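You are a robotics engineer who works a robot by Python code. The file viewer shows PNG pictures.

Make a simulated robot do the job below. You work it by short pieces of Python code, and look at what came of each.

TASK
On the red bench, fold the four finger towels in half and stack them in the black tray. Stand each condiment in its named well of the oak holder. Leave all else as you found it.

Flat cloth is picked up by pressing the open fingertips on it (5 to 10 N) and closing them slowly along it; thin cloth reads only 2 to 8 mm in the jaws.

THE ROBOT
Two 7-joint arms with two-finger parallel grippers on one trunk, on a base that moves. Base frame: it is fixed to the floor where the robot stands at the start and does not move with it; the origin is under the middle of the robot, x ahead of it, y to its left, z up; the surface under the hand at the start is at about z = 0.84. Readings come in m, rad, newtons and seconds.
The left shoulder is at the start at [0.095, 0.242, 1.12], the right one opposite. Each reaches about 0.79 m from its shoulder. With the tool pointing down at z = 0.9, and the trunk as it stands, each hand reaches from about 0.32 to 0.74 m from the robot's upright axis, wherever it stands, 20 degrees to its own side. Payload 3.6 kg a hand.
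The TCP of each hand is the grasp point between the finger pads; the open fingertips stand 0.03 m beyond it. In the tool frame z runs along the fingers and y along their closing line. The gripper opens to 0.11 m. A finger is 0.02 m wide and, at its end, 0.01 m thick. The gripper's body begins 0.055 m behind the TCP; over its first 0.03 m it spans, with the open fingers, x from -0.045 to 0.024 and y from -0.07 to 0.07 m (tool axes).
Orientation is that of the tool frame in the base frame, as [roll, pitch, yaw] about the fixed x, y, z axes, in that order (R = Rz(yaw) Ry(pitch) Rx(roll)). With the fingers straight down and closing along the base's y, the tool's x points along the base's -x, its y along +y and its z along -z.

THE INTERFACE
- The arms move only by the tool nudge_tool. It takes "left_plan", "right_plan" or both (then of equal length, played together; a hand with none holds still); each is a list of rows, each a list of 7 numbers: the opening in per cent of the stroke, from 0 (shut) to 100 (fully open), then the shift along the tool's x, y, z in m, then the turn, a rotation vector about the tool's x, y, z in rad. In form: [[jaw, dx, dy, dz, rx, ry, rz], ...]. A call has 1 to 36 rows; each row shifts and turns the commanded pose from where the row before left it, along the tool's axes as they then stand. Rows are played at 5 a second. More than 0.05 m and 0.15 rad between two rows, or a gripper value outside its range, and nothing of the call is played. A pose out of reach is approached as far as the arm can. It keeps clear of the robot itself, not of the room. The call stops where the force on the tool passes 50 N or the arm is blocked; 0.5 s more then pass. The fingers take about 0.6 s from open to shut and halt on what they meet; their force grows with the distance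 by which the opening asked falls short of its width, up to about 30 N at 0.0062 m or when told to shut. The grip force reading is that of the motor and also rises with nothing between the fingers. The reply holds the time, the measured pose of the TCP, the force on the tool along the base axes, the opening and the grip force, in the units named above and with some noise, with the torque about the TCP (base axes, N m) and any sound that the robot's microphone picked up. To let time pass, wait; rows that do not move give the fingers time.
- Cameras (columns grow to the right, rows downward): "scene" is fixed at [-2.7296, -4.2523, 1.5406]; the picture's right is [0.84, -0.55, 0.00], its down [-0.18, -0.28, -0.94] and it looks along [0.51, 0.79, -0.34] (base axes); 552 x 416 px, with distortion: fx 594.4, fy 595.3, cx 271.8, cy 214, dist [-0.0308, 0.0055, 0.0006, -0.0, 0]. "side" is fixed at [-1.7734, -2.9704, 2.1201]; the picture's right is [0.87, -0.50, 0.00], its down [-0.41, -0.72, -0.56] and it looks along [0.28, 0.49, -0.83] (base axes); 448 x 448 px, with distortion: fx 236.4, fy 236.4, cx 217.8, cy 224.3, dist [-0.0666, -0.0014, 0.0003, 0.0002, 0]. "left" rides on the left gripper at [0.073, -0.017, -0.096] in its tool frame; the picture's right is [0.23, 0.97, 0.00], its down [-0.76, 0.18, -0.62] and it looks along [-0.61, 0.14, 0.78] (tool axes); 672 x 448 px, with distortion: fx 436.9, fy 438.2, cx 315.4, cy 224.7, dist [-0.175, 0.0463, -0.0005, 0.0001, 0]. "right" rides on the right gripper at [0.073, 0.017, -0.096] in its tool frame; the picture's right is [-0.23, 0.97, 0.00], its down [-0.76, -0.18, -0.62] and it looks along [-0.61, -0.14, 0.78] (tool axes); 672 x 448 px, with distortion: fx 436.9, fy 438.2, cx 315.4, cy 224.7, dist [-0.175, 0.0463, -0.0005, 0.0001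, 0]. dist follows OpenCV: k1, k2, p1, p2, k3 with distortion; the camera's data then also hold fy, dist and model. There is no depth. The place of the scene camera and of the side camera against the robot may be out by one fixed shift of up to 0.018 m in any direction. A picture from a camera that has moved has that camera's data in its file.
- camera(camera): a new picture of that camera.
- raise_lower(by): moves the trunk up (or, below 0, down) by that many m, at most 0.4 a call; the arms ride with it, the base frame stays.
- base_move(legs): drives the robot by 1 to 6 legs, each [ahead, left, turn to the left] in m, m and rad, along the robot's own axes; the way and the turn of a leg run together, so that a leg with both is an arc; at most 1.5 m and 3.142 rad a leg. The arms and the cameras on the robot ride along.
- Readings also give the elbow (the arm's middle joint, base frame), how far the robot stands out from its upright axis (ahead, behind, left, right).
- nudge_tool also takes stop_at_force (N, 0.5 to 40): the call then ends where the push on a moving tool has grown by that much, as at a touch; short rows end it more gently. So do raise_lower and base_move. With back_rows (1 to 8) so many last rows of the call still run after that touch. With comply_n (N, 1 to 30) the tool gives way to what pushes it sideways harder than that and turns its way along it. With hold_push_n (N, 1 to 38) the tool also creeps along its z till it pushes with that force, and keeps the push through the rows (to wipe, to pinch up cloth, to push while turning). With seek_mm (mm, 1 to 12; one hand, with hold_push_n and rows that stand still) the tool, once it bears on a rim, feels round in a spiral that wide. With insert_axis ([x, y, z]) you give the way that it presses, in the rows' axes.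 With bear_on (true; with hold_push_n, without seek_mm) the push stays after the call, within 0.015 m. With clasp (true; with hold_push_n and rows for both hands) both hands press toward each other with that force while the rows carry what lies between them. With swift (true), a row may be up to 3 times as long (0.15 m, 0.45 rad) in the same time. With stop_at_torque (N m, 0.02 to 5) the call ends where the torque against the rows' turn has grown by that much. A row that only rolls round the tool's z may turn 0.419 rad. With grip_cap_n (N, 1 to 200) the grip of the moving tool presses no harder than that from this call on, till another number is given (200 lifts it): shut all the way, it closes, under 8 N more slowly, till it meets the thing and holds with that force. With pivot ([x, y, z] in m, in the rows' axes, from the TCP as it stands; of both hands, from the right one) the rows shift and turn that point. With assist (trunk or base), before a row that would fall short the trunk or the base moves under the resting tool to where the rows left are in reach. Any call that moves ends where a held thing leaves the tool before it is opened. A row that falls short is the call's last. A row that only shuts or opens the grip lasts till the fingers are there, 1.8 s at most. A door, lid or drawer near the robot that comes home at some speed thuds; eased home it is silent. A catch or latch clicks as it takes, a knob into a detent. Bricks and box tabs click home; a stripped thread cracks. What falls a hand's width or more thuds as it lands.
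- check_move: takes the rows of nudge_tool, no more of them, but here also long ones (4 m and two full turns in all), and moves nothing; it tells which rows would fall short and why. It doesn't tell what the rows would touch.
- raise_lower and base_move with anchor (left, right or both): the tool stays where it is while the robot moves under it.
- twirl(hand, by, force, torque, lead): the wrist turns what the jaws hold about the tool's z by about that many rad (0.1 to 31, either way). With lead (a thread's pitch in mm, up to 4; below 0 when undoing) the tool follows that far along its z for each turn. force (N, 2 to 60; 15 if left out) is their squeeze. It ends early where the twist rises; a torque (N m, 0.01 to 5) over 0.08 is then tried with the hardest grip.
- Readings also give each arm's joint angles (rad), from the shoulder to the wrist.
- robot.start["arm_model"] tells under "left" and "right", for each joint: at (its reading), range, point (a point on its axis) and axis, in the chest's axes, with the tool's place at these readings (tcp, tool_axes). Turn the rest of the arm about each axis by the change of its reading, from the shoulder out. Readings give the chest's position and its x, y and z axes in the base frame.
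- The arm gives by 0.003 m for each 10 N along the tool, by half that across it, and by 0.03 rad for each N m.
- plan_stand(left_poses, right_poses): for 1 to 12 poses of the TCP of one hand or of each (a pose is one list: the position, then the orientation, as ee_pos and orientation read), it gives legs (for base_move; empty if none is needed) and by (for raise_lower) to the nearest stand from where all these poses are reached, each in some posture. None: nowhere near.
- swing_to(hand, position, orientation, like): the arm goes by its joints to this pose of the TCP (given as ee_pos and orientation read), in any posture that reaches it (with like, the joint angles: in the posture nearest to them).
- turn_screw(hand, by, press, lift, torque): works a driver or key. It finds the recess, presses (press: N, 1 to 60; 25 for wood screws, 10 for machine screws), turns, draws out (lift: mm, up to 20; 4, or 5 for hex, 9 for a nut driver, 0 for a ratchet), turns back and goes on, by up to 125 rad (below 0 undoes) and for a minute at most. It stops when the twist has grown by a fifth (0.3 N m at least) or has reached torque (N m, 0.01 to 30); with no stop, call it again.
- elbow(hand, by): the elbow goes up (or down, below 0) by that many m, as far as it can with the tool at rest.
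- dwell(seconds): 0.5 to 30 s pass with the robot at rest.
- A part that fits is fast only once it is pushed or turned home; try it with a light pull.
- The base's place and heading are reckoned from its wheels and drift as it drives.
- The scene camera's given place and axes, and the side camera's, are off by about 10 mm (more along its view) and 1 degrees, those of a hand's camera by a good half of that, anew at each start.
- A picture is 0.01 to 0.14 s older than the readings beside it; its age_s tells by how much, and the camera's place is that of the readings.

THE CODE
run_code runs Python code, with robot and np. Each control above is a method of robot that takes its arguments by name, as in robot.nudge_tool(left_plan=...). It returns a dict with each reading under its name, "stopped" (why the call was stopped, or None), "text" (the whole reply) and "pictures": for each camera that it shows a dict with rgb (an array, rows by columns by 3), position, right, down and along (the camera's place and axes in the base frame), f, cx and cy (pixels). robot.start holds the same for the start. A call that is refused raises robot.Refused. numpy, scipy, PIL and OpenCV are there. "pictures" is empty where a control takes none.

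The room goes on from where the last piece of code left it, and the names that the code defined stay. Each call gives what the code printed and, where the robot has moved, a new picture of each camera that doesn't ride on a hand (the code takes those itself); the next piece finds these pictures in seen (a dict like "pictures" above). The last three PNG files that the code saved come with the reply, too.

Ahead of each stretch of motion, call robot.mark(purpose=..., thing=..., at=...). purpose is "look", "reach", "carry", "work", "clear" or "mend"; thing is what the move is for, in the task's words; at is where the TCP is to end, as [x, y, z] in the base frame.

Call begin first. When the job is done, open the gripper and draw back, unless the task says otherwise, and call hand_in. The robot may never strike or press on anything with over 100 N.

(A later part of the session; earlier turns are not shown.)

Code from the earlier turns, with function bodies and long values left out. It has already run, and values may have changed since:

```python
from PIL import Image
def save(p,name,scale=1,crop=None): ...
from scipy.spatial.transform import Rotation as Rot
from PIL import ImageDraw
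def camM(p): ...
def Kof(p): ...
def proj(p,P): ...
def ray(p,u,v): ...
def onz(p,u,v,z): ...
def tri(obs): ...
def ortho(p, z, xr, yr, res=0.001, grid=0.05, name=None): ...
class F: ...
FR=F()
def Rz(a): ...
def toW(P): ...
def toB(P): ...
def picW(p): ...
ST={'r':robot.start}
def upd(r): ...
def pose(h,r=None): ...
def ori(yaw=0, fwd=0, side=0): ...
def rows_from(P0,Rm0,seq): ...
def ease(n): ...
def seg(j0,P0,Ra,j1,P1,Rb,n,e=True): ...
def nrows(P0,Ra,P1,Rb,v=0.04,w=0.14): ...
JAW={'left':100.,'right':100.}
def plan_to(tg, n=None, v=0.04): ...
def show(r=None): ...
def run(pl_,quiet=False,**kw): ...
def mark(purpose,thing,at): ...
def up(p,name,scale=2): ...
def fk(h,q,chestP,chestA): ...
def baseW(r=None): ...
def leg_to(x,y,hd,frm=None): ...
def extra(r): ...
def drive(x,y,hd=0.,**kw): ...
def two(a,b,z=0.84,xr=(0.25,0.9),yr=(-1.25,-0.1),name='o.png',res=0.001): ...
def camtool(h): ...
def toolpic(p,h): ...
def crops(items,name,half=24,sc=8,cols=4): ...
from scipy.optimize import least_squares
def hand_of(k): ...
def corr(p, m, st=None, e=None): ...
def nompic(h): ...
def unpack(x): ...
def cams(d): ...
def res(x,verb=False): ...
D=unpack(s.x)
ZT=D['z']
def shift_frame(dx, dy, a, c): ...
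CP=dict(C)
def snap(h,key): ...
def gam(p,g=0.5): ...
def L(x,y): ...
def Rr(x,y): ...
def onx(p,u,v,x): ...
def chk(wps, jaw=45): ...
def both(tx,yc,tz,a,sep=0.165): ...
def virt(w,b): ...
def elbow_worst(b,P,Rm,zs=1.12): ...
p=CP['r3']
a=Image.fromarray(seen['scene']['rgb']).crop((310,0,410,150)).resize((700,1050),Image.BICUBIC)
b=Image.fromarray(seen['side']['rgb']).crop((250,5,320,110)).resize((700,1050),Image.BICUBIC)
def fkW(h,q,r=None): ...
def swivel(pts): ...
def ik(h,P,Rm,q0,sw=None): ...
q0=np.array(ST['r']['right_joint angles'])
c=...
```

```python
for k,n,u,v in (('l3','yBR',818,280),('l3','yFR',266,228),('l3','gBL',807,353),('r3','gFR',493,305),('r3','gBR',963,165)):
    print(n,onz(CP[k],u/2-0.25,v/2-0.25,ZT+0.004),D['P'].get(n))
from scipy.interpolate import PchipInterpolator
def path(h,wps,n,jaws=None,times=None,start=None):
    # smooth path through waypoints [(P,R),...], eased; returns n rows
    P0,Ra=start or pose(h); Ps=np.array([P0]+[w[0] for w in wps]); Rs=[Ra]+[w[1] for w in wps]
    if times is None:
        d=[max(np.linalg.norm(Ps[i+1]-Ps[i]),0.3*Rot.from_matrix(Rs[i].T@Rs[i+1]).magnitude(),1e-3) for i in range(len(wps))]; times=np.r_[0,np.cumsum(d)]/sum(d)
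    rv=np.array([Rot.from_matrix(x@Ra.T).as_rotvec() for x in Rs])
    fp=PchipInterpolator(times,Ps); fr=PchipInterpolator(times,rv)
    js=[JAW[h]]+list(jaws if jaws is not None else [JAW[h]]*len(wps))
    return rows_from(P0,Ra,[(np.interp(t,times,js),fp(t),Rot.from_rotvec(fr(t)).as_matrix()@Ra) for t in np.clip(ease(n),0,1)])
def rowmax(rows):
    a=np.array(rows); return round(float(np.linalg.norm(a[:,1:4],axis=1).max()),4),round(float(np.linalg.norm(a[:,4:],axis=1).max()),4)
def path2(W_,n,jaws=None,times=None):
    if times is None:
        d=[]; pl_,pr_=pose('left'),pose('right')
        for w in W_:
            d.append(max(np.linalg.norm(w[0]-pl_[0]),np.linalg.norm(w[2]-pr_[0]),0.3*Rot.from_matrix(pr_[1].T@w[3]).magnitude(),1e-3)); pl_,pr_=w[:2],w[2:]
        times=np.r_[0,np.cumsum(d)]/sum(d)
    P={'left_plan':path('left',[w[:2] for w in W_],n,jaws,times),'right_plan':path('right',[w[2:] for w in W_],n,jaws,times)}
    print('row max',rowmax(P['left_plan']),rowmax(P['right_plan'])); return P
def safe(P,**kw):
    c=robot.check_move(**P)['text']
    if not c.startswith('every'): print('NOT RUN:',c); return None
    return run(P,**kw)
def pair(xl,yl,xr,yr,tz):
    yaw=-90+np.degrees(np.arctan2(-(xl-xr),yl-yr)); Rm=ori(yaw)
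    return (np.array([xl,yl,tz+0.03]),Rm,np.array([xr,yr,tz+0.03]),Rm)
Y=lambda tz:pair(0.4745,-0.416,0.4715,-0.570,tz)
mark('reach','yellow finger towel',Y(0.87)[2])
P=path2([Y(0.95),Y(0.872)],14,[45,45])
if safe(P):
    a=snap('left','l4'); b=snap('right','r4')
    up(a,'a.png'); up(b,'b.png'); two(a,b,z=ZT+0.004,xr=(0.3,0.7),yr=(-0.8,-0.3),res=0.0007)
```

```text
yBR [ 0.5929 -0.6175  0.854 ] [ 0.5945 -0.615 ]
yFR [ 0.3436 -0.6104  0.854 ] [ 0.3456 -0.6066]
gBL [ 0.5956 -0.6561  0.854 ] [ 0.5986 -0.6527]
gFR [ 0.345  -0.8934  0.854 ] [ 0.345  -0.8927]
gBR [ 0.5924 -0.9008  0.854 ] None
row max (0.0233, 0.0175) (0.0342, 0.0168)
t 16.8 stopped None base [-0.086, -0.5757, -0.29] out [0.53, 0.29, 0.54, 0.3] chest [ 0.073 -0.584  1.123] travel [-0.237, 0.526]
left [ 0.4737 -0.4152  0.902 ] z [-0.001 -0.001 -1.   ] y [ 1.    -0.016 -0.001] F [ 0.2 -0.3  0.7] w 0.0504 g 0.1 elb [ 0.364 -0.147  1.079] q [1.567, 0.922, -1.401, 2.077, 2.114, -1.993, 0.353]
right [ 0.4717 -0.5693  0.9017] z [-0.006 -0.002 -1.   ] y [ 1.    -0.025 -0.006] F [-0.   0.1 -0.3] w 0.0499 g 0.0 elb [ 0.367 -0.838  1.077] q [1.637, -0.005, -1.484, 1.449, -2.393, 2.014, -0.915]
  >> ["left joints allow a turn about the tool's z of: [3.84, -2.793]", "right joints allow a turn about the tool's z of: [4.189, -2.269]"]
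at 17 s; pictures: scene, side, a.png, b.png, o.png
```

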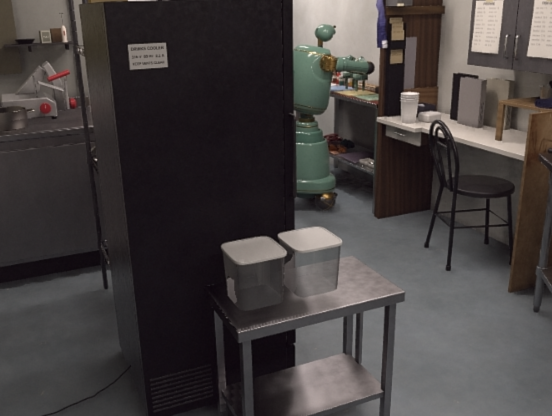

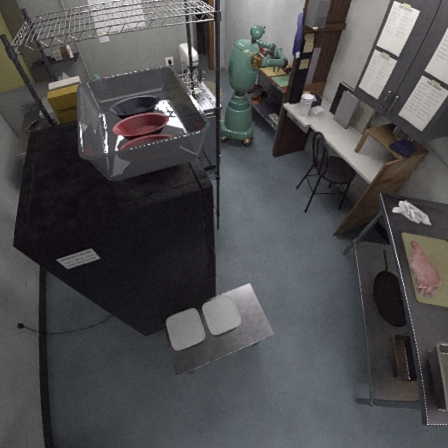

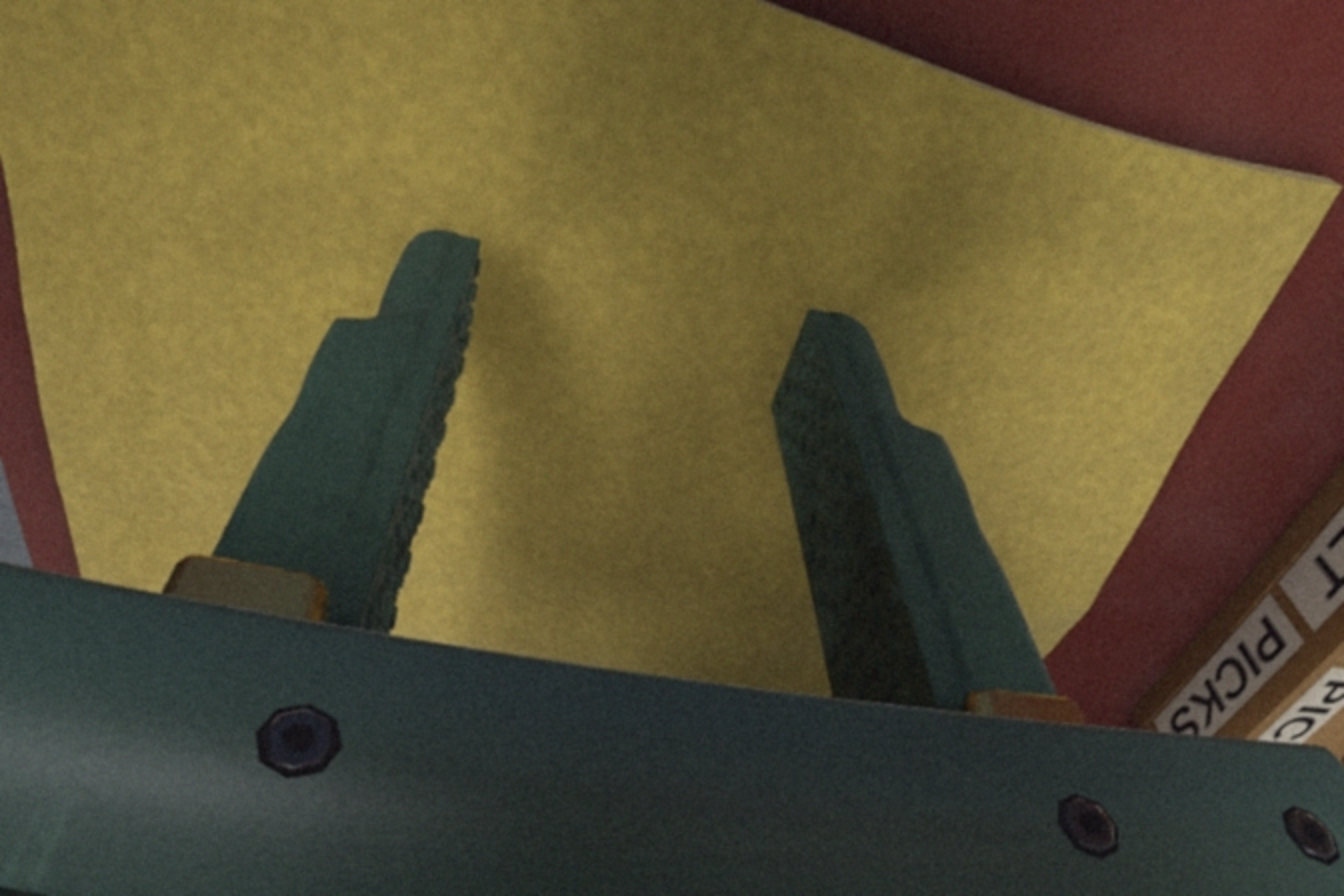

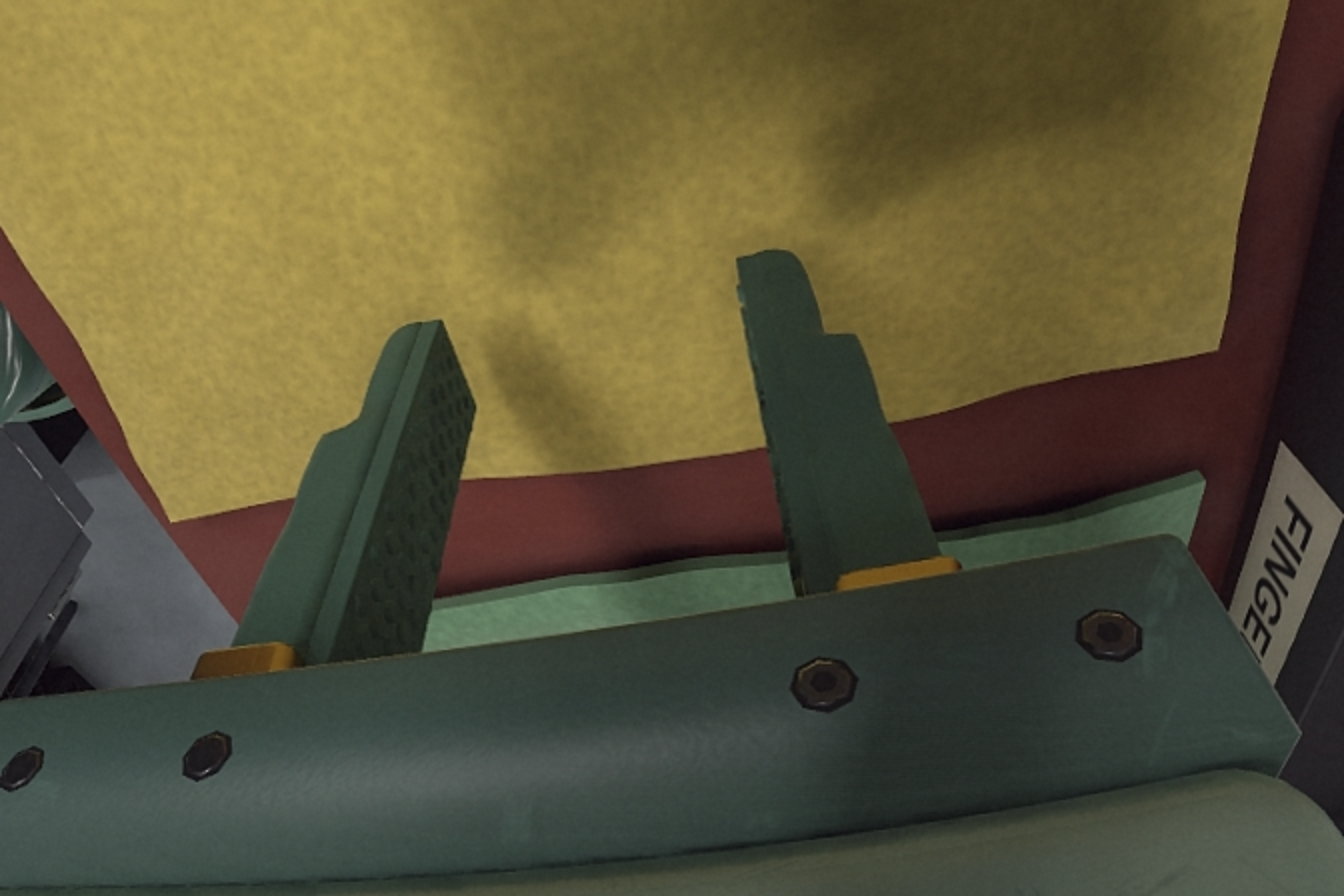

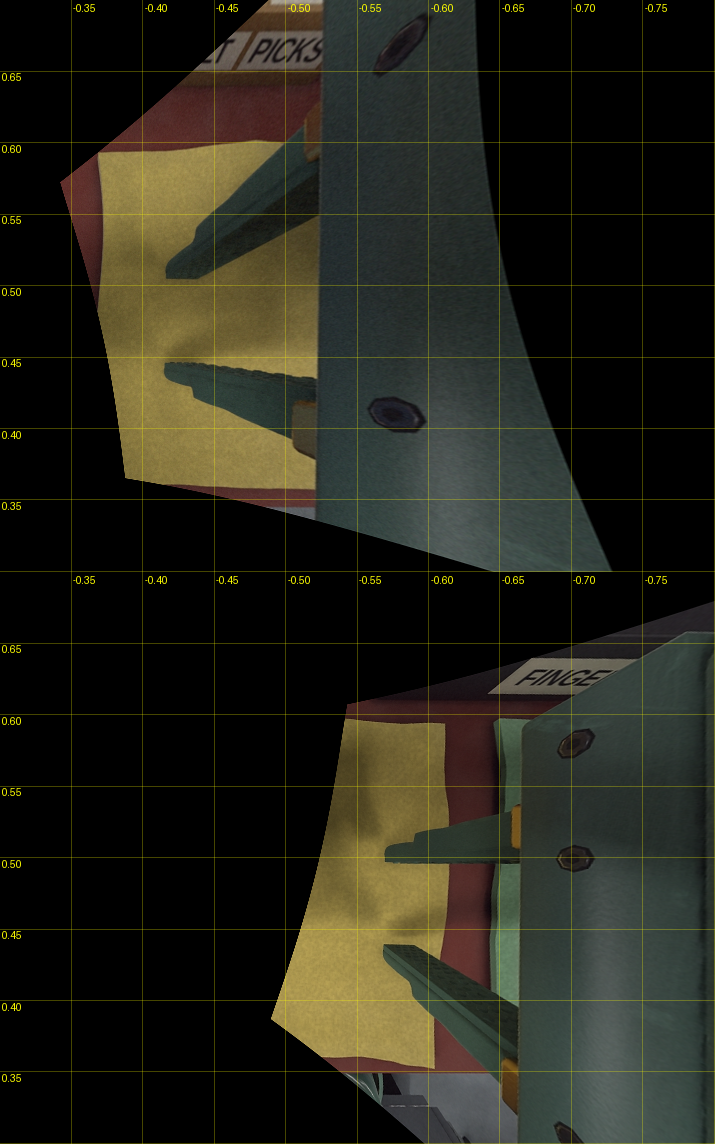

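```python
mark('work','yellow finger towel',[0.473,-0.57,0.88])
Y2=pair(0.476,-0.416,0.4738,-0.570,0.860)
P=path2([Y2],3)
for k in P: P[k]+= [[45,0,0,0,0,0,0]]*7
r=run(P,hold_push_n=7)
print(r['left_moment'],r['right_moment'])
```

```text
row max (0.0051, 0.0007) (0.005, 0.005)
t 18.9 stopped None base [-0.086, -0.5758, -0.29] out [0.53, 0.29, 0.54, 0.3] chest [ 0.072 -0.584  1.123] travel [-0.237, 0.526]
left [ 0.4768 -0.4163  0.8759] z [-0.001 -0.001 -1.   ] y [ 1.    -0.018 -0.001] F [-1.1  0.8  7.9] w 0.0478 g 2.0 elb [ 0.363 -0.15   1.064] q [1.496, 0.909, -1.403, 2.051, 2.023, -1.946, 0.311]
right [ 0.4735 -0.5703  0.8771] z [ 0.006  0.004 -1.   ] y [ 1.    -0.006  0.006] F [-0.2 -1.1  6.7] w 0.048 g 2.4 elb [ 0.365 -0.839  1.062] q [1.592, -0.002, -1.508, 1.438, -2.41, 1.957, -0.916]
  >> ["left joints allow a turn about the tool's z of: [3.665, -2.793]", "right joints allow a turn about the tool's z of: [4.189, -2.269]"]
[0.04, 0.08, 0.02] [-0.03, 0.05, 0.01]
at 19 s; pictures: scene, side
```

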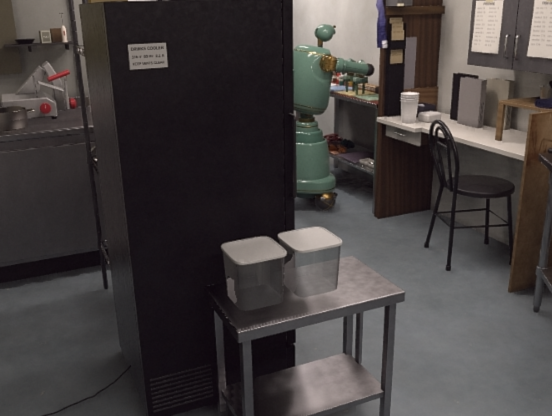

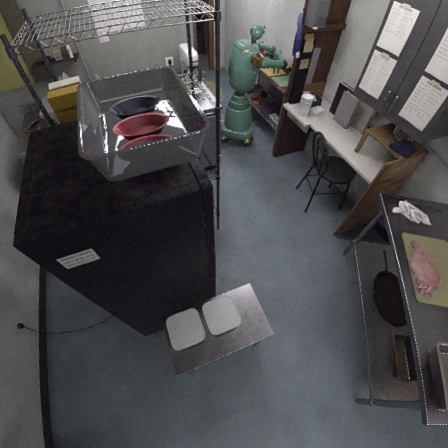

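```python
rows=[[float(j),0,0,0,0,0,0] for j in np.linspace(41,0,10)]+[[0,0,0,0,0,0,0]]
r=run({'left_plan':rows,'right_plan':rows},hold_push_n=7)
a=snap('left','l5'); b=snap('right','r5')
up(a,'a.png'); up(b,'b.png')
```

```text
t 21.3 stopped stopped in row 5 (right hand): the held thing left the tool; the commanded pose is now the measured one base [-0.086, -0.5758, -0.29] out [0.53, 0.29, 0.54, 0.3] chest [ 0.073 -0.583  1.123] travel [-0.236, 0.527]
left [ 0.4772 -0.4166  0.8765] z [ 0.    -0.002 -1.   ] y [ 1.   -0.02  0.  ] F [-0.5  0.3  2.5] w 0.0235 g 1.6 elb [ 0.364 -0.15   1.064] q [1.501, 0.909, -1.405, 2.053, 2.026, -1.95, 0.312]
right [ 0.473  -0.57    0.8777] z [ 0.002  0.004 -1.   ] y [ 1.    -0.011  0.002] F [-0.4 -0.2  2.2] w 0.0233 g 1.3 elb [ 0.365 -0.84   1.063] q [1.595, 0.0, -1.508, 1.443, -2.407, 1.958, -0.908]
  >> ["left joints allow a turn about the tool's z of: [3.665, -2.793]", "right joints allow a turn about the tool's z of: [4.189, -2.269]", 'stopped in row 5 (right hand): the held thing left the tool; the commanded pose is now the measured one']
at 21 s; pictures: scene, side, a.png, b.png
```

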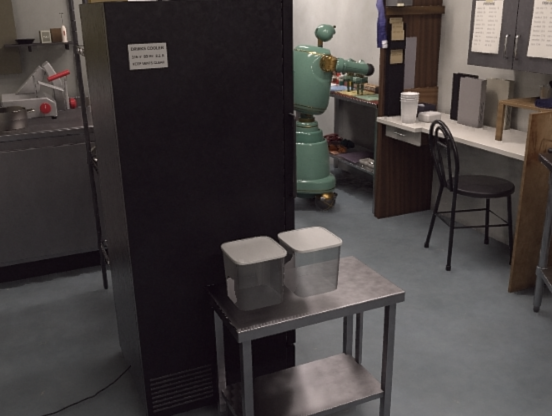

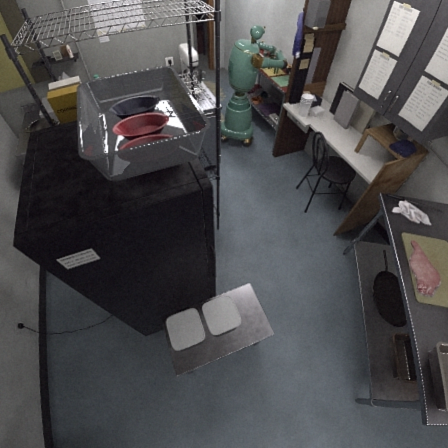

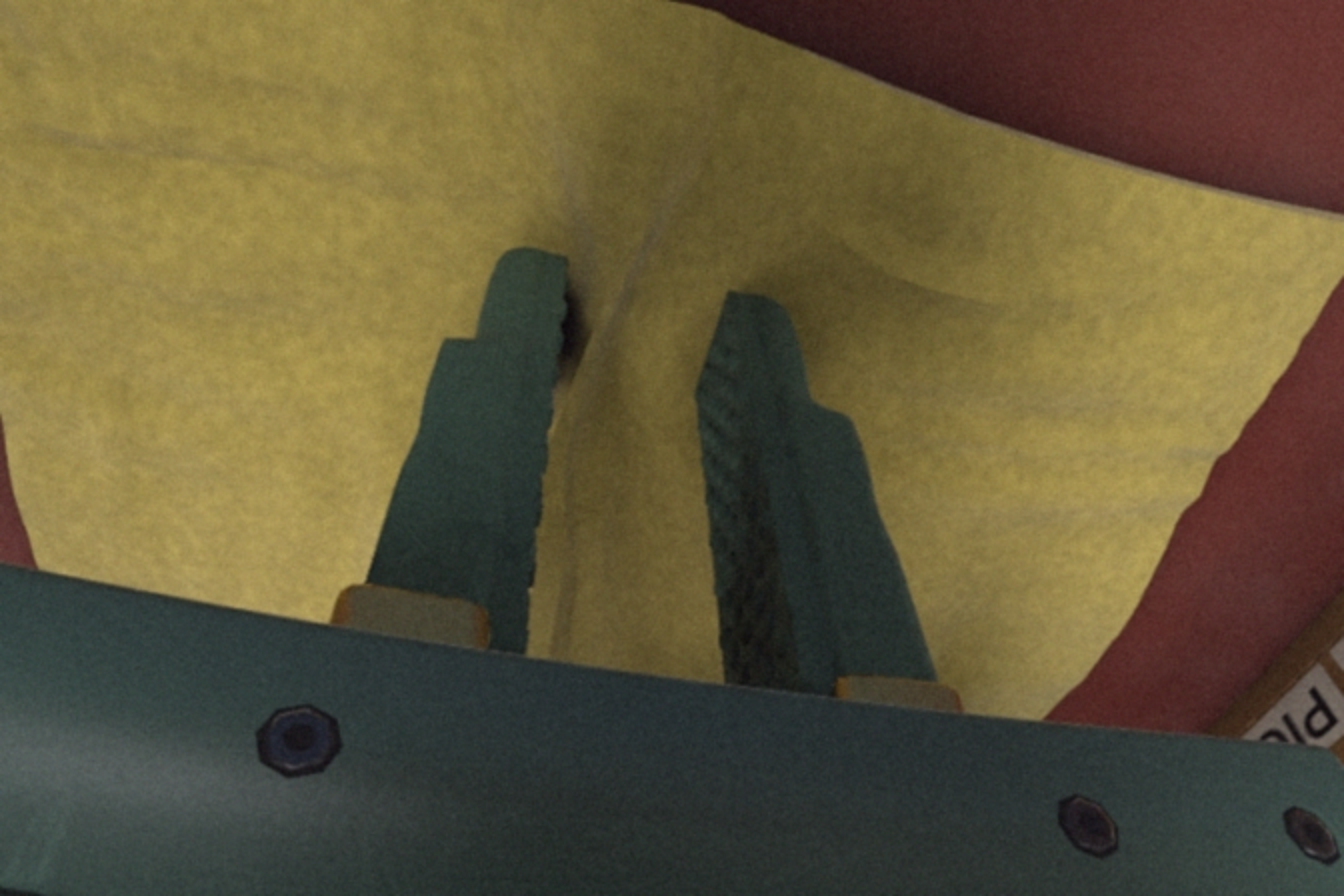

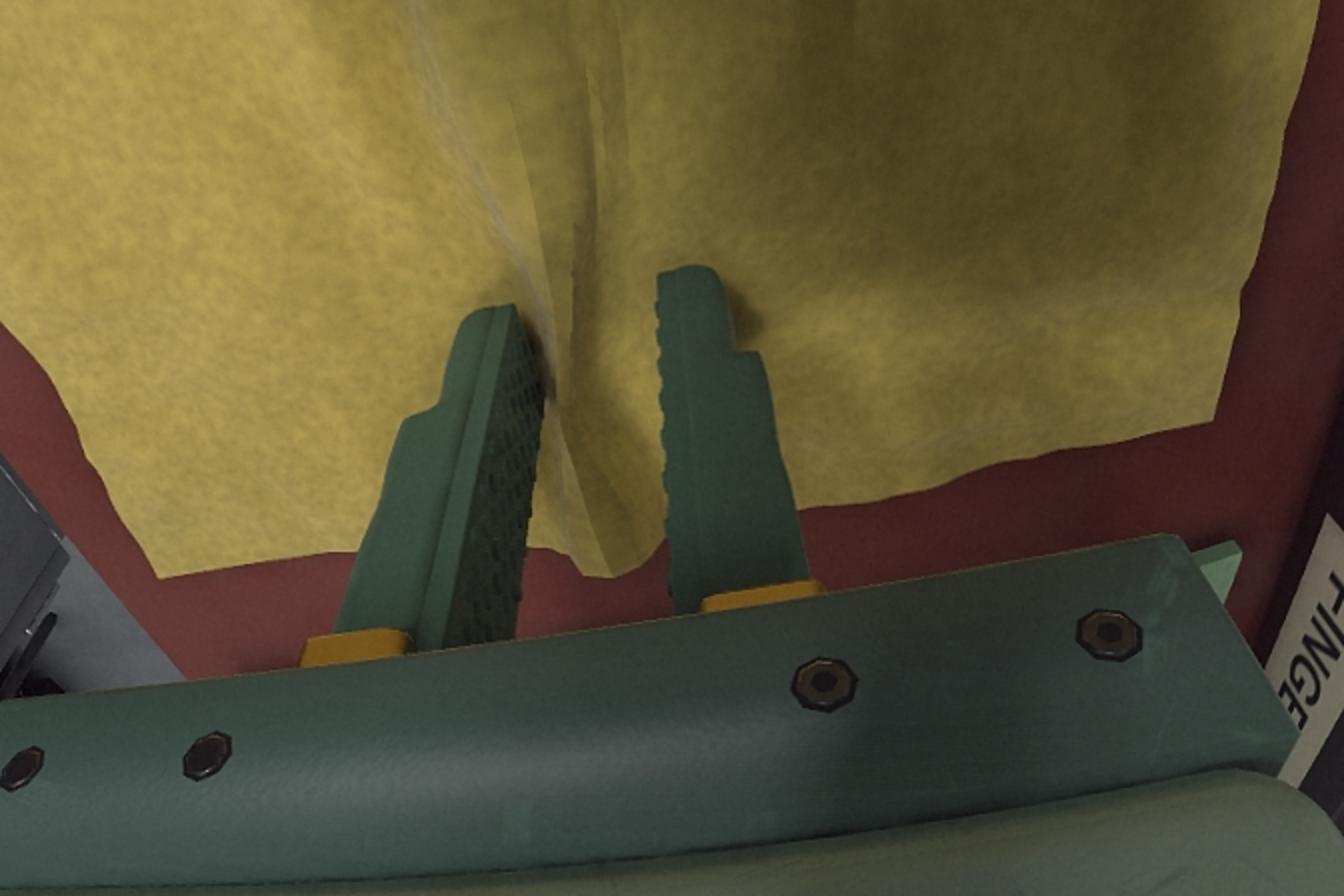

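```python
rows=[[21,0,0,0.0013,0,0,0]]+[[float(j),0,0,0,0,0,0] for j in (17,12,6,0,0)]
r=run({'left_plan':rows,'right_plan':rows},hold_push_n=6)
a=snap('left','l5'); b=snap('right','r5')
up(a,'a.png'); up(b,'b.png')
```

```text
t 27.6 stopped None base [-0.086, -0.5758, -0.29] out [0.53, 0.29, 0.54, 0.3] chest [ 0.072 -0.584  1.123] travel [-0.236, 0.527]
left [ 0.4759 -0.417   0.8765] z [-0.002 -0.004 -1.   ] y [ 1.    -0.021 -0.002] F [-3.5 -0.4  6.1] w 0.0067 g 8.6 elb [ 0.363 -0.15   1.064] q [1.497, 0.909, -1.403, 2.053, 2.026, -1.946, 0.309]
right [ 0.4724 -0.5695  0.8777] z [ 0.002  0.007 -1.   ] y [ 1.    -0.011  0.002] F [-1.5  0.2  5.8] w 0.0072 g 10.3 elb [ 0.365 -0.84   1.063] q [1.593, -0.002, -1.508, 1.44, -2.403, 1.955, -0.908]
  >> ["left joints allow a turn about the tool's z of: [3.665, -2.793]", "right joints allow a turn about the tool's z of: [4.189, -2.269]"]
at 28 s; pictures: scene, side, a.png, b.png
```

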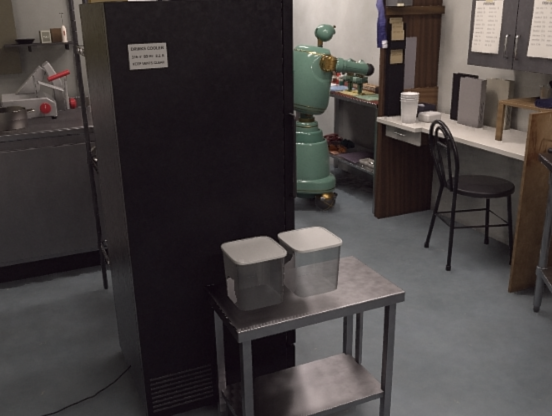

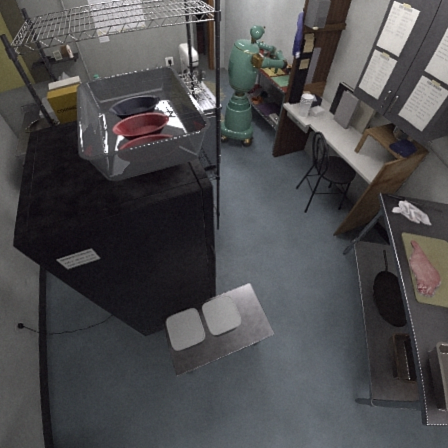

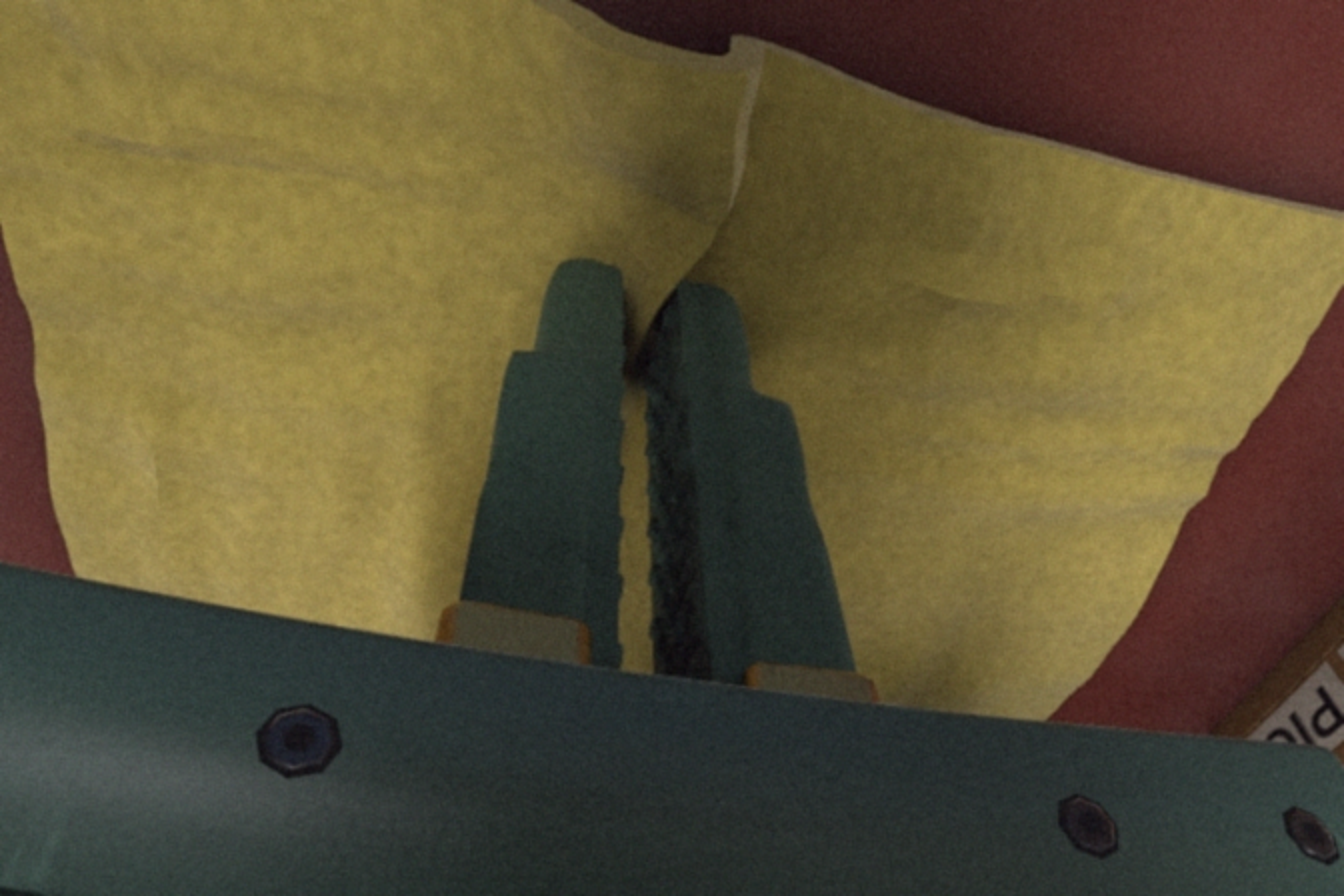

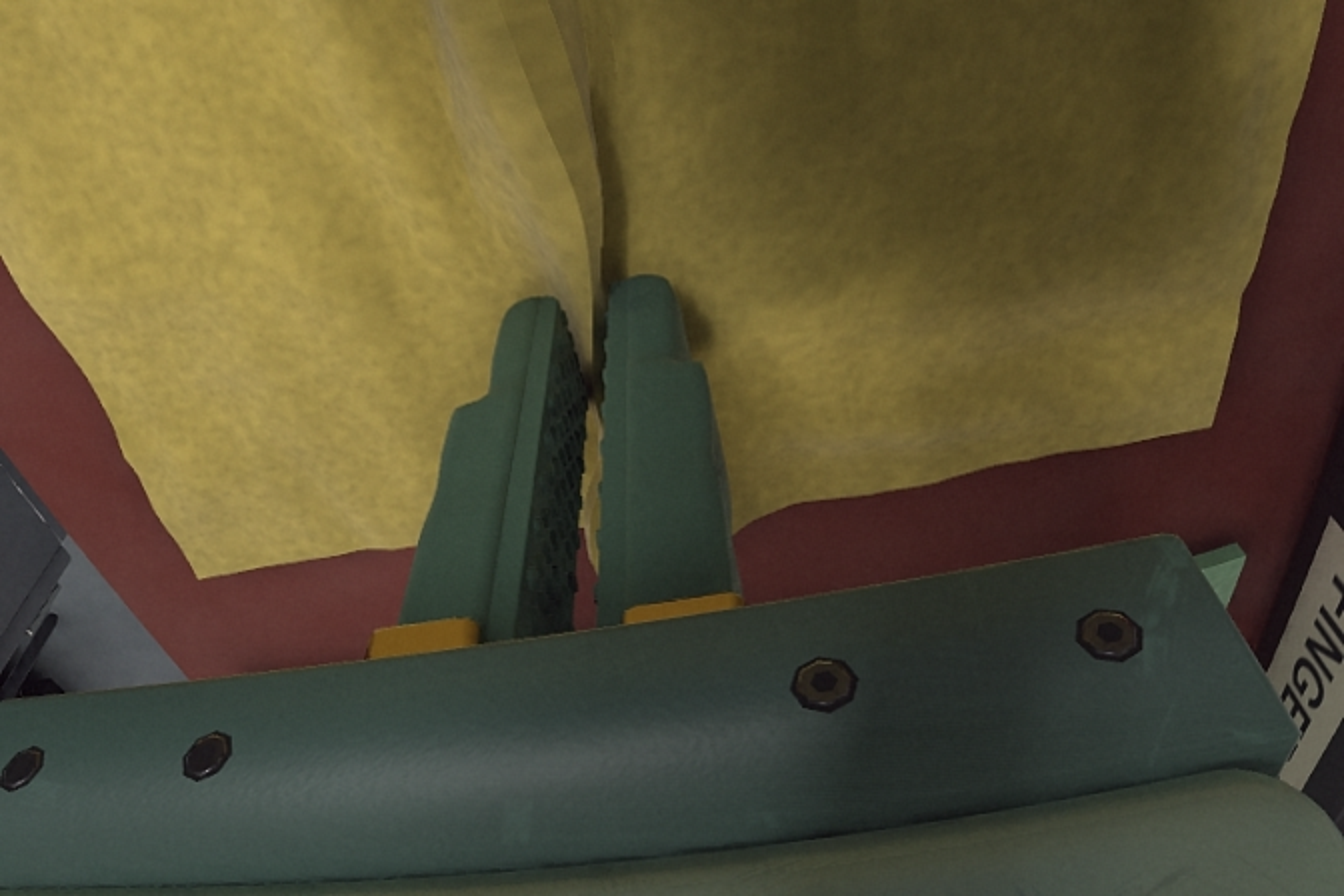

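```python
ZT=0.846
two(CP['l5'],CP['r5'],z=ZT+0.003,xr=(0.3,0.7),yr=(-0.8,-0.3),res=0.0007)
def zoomfix(name='fix.png'):
    pc=robot.camera(camera='scene')['pictures']['scene']; ps=robot.camera(camera='side')['pictures']['side']
    a=Image.fromarray(pc['rgb']).crop((320,35,390,115)).resize((700,800),Image.BICUBIC)
    b=Image.fromarray(ps['rgb']).crop((250,30,306,94)).resize((700,800),Image.BICUBIC)
    c=Image.new('RGB',(1400,800)); c.paste(a,(0,0)); c.paste(b,(700,0)); c.save(name)
def hands(key,name='h.png',sc=1.2,g=1.0):
    a=snap('left','l'+key); b=snap('right','r'+key)
    c=Image.new('RGB',(int(672*sc)*2,int(448*sc)))
    for i,p in enumerate((a,b)): c.paste(Image.fromarray(gam(p,g)['rgb']).resize((int(672*sc),int(448*sc)),Image.BICUBIC),(i*int(672*sc),0))
    c.save(name); return a,b
SEP=0.153
mark('work','yellow finger towel',[0.48,-0.57,1.04])
P=path2([pair(0.476,-0.417,0.4725,-0.570,0.92),both(0.49,-0.50,1.015,8,SEP)],12)
r=safe(P)
hands('6'); zoomfix()
```

```text
row max (0.0179, 0.0281) (0.0178, 0.0283)
t 30.5 stopped None base [-0.086, -0.5758, -0.29] out [0.54, 0.29, 0.53, 0.3] chest [ 0.074 -0.584  1.122] travel [-0.236, 0.527]
left [ 0.487  -0.4232  1.0423] z [ 0.141  0.003 -0.99 ] y [0.99  0.005 0.141] F [ 0.4  0.1 -0.2] w 0.0055 g 4.9 elb [ 0.371 -0.156  1.164] q [1.972, 0.887, -1.414, 2.059, 2.443, -2.176, 0.52]
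right [ 0.4876 -0.5767  1.0421] z [ 0.137 -0.006 -0.991] y [ 0.991 -0.005  0.137] F [-0.   0.9 -0.4] w 0.0046 g 30.4 elb [ 0.366 -0.843  1.175] q [1.95, 0.009, -1.407, 1.454, -2.299, 2.138, -0.997]
  >> ["left joints allow a turn about the tool's z of: [4.014, -3.142]", "right joints allow a turn about the tool's z of: [4.189, -2.094]"]
at 31 s; pictures: scene, side, o.png, h.png, fix.png
```

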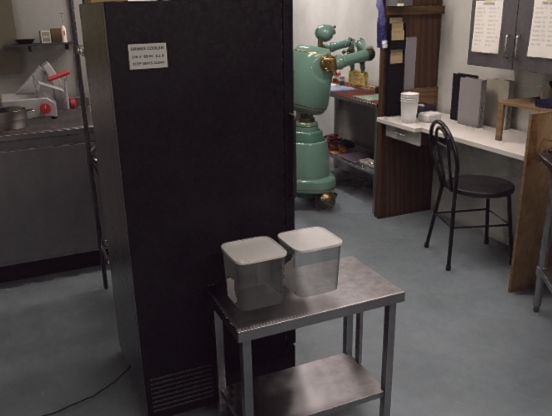

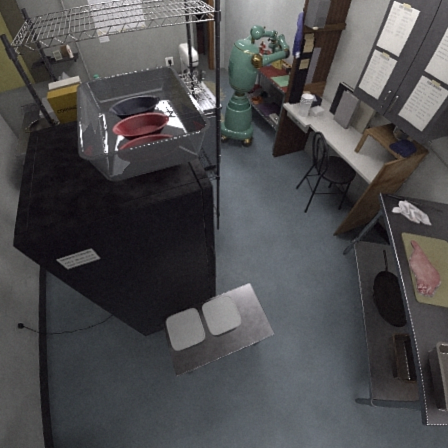

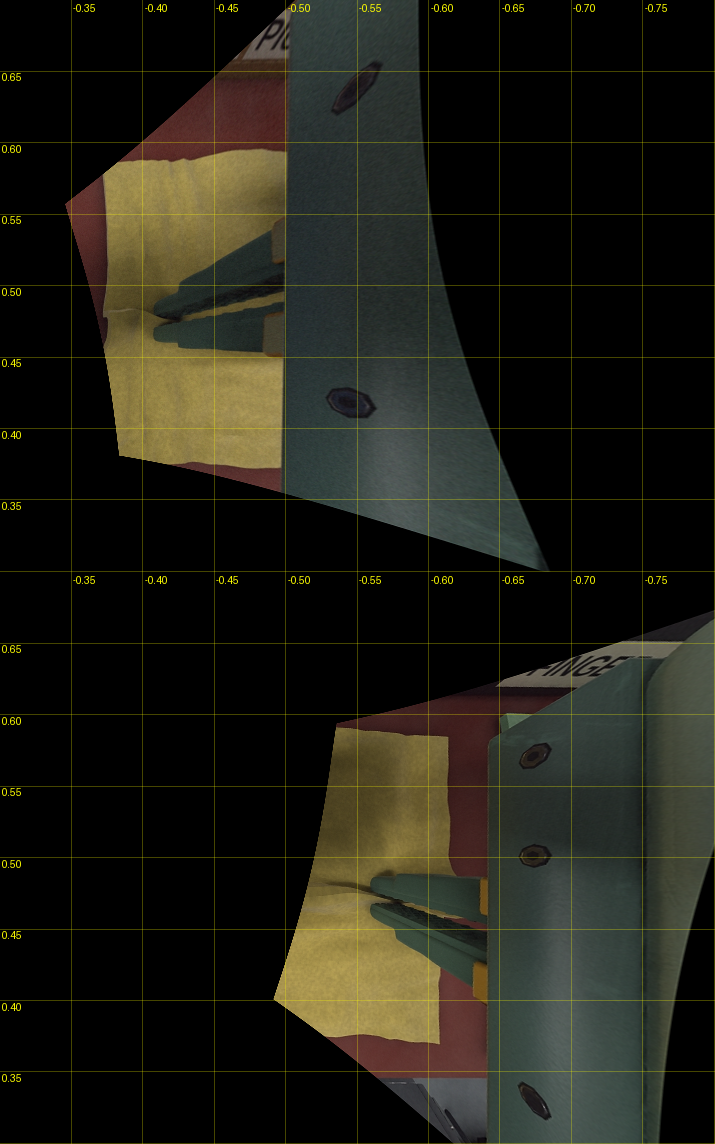

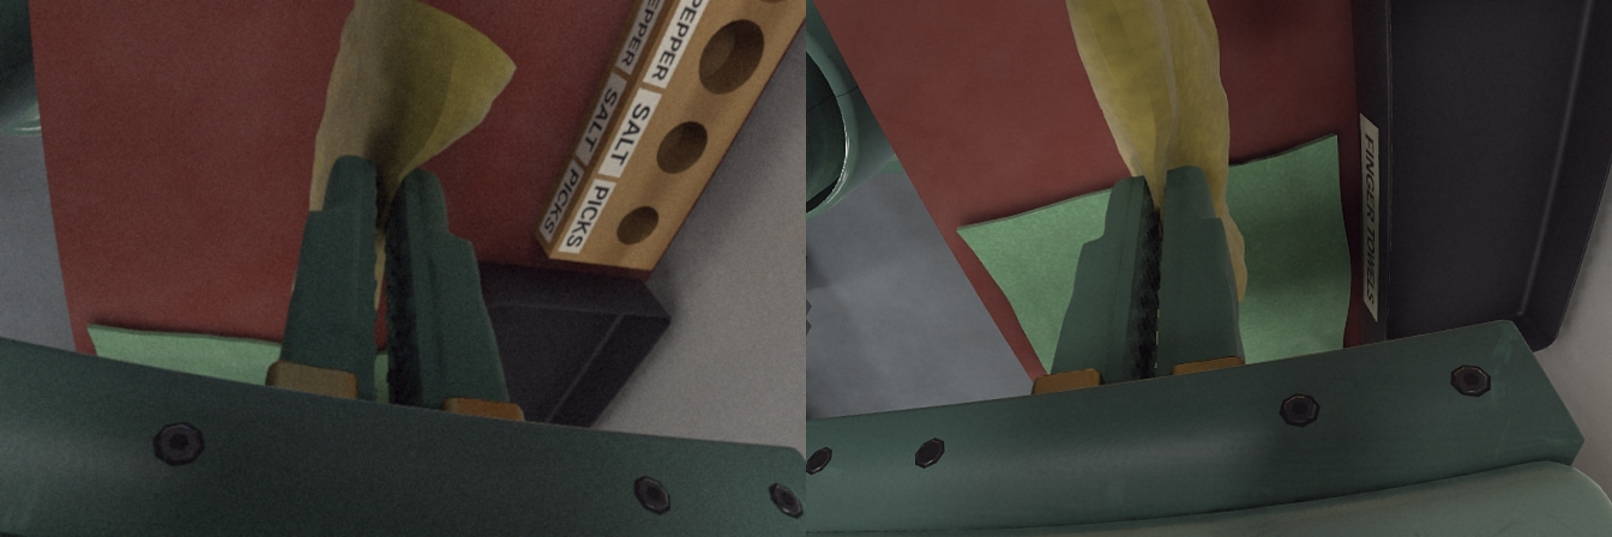

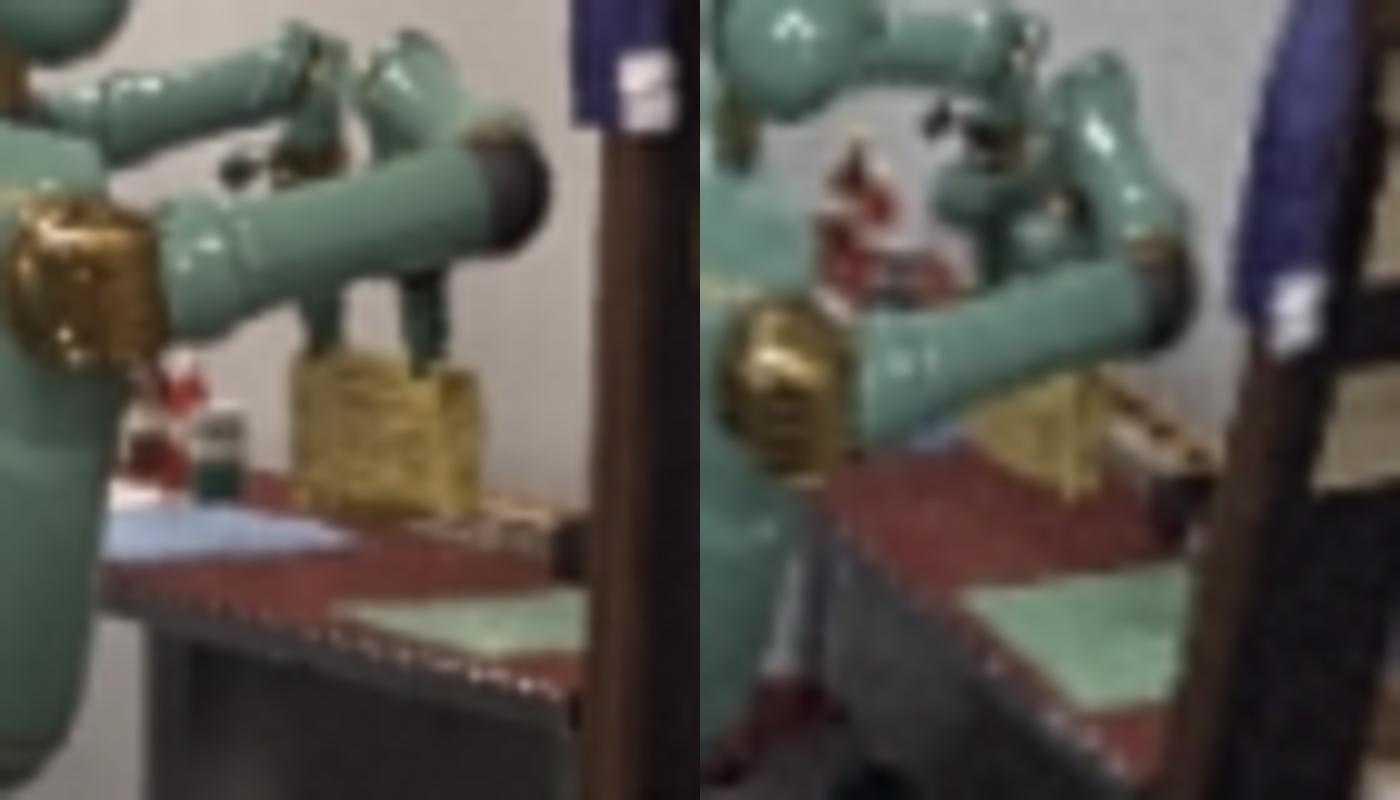

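```python
TY=-0.720
mark('carry','yellow finger towel',both(0.755,TY,0.965,40,SEP)[2])
P=path2([both(0.58,-0.66,1.025,24,SEP),both(0.70,TY,1.02,38,SEP),both(0.752,TY,0.995,40,SEP),both(0.755,TY,0.965,40,SEP)],22)
r=safe(P)
hands('7',g=0.7); zoomfix()
```

```text
row max (0.0249, 0.051) (0.0249, 0.051)
t 36.6 stopped None base [-0.086, -0.5758, -0.29] out [0.79, 0.29, 0.3, 0.37] chest [ 0.073 -0.584  1.124] travel [-0.236, 0.527]
left [ 0.7352 -0.6448  0.9883] z [ 0.64   0.001 -0.768] y [ 0.768 -0.002  0.64 ] F [ 0.3 -0.3 -0.2] w 0.0053 g 4.3 elb [ 0.43  -0.423  1.109] q [1.728, -0.009, -1.377, 0.846, 1.267, -1.546, -0.084]
right [ 0.7368 -0.7958  0.9874] z [ 0.645  0.008 -0.764] y [0.764 0.004 0.645] F [-0.9  0.7 -0.6] w 0.0046 g 30.6 elb [ 0.354 -0.923  1.099] q [1.691, 0.265, -1.319, 0.984, -2.519, 1.311, -1.328]
  >> ["left joints allow a turn about the tool's z of: [2.967, -3.142]", "right joints allow a turn about the tool's z of: [4.538, -1.92]"]
at 37 s; pictures: scene, side, h.png, fix.png
```

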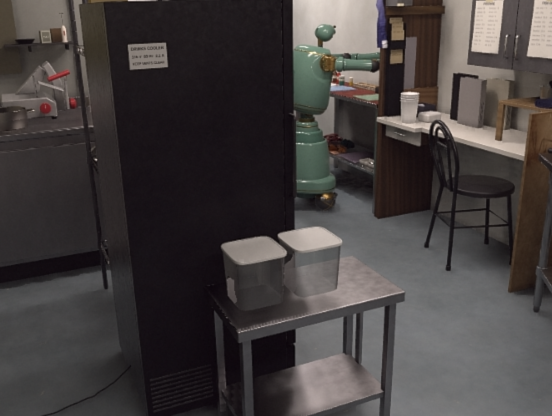

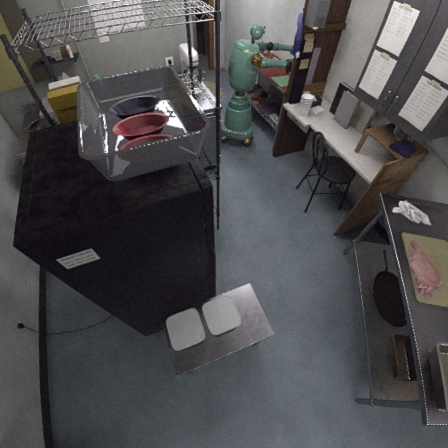

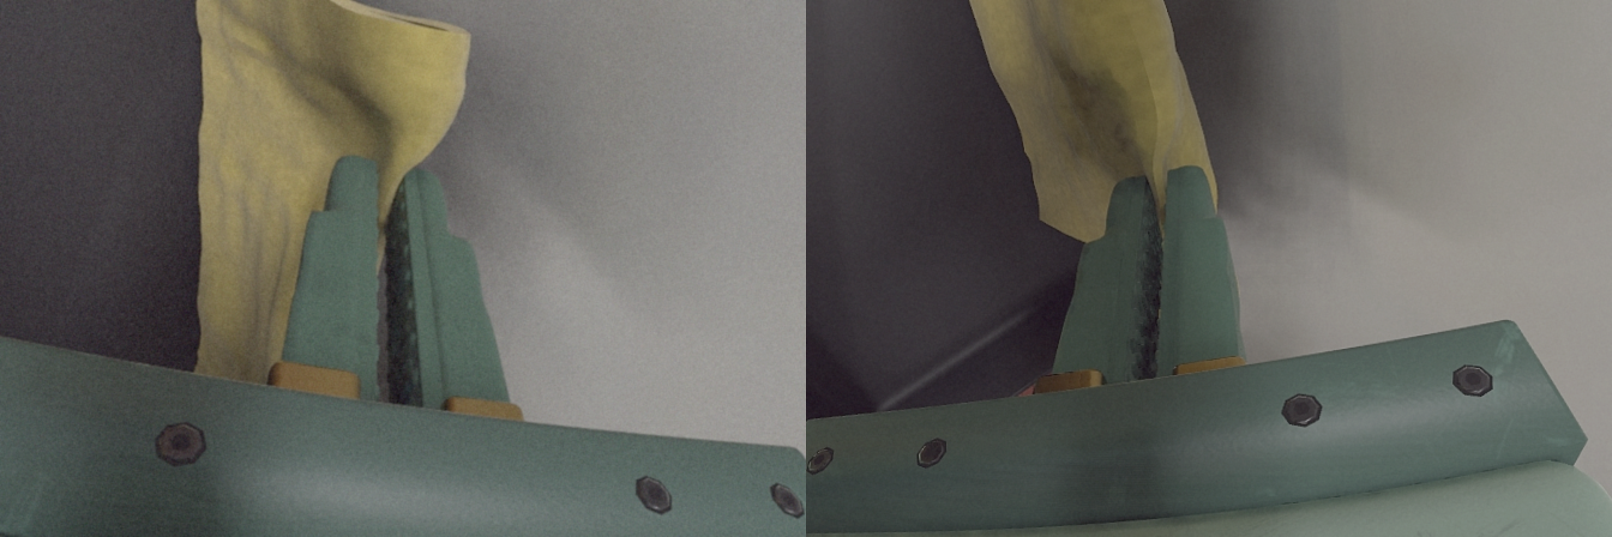

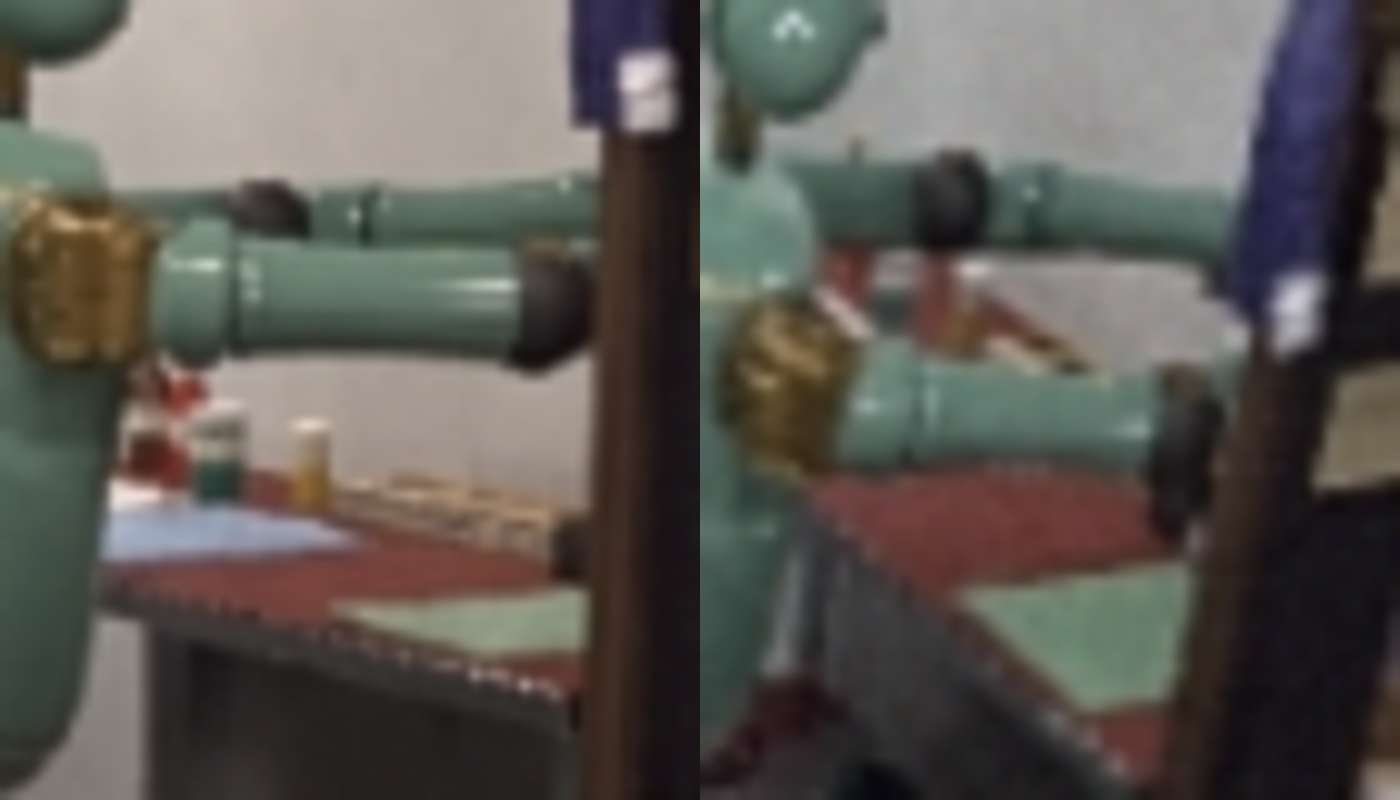

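```python
def overlay(p,name,lines,sc=2,g=0.6):
    im=Image.fromarray(gam(p,g)['rgb']).resize((672*sc,448*sc),Image.BICUBIC); d=ImageDraw.Draw(im)
    for A,B_,col in lines:
        pts=(proj(p,np.linspace(A,B_,60))+0.5)*sc
        for u,v in pts:
            if 0<u<672*sc and 0<v<448*sc: d.ellipse([u-1,v-1,u+1,v+1],fill=col)
    if name: im.save(name)
    return im
def box(x0,x1,y0,y1,z,col): 
    c=[(x0,y0,z),(x1,y0,z),(x1,y1,z),(x0,y1,z)]; return [(np.array(c[i]),np.array(c[(i+1)%4]),col) for i in range(4)]
TRAY=box(0.616,0.772,-0.564,-0.876,0.85,(0,255,255))+box(0.616,0.772,-0.564,-0.876,0.893,(255,0,255))
overlay(CP['l7'],'a.png',TRAY); overlay(CP['r7'],'b.png',TRAY)
for z in (0.855,0.865,0.875):
    print(z,[onz(CP['l7'],u/1.2,v/1.2,z) for u,v in ((198,10),(198,200),(196,365))],[onz(CP['r7'],(u-806)/1.2,v/1.2,z) for u,v in ((972,5),(1040,220))])
```

```text
0.855 [array([ 0.7509, -0.6293,  0.855 ]), array([ 0.7551, -0.7136,  0.855 ]), array([ 0.7553, -0.8283,  0.855 ])] [array([ 0.7583, -0.7386,  0.855 ]), array([ 0.7496, -0.8373,  0.855 ])]
0.865 [array([ 0.7464, -0.6267,  0.865 ]), array([ 0.7504, -0.7066,  0.865 ]), array([ 0.7505, -0.8153,  0.865 ])] [array([ 0.7553, -0.7379,  0.865 ]), array([ 0.7469, -0.8321,  0.865 ])]
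0.875 [array([ 0.7419, -0.6241,  0.875 ]), array([ 0.7457, -0.6997,  0.875 ]), array([ 0.7458, -0.8023,  0.875 ])] [array([ 0.7522, -0.7371,  0.875 ]), array([ 0.7442, -0.8269,  0.875 ])]
at 37 s; pictures: a.png, b.png
```

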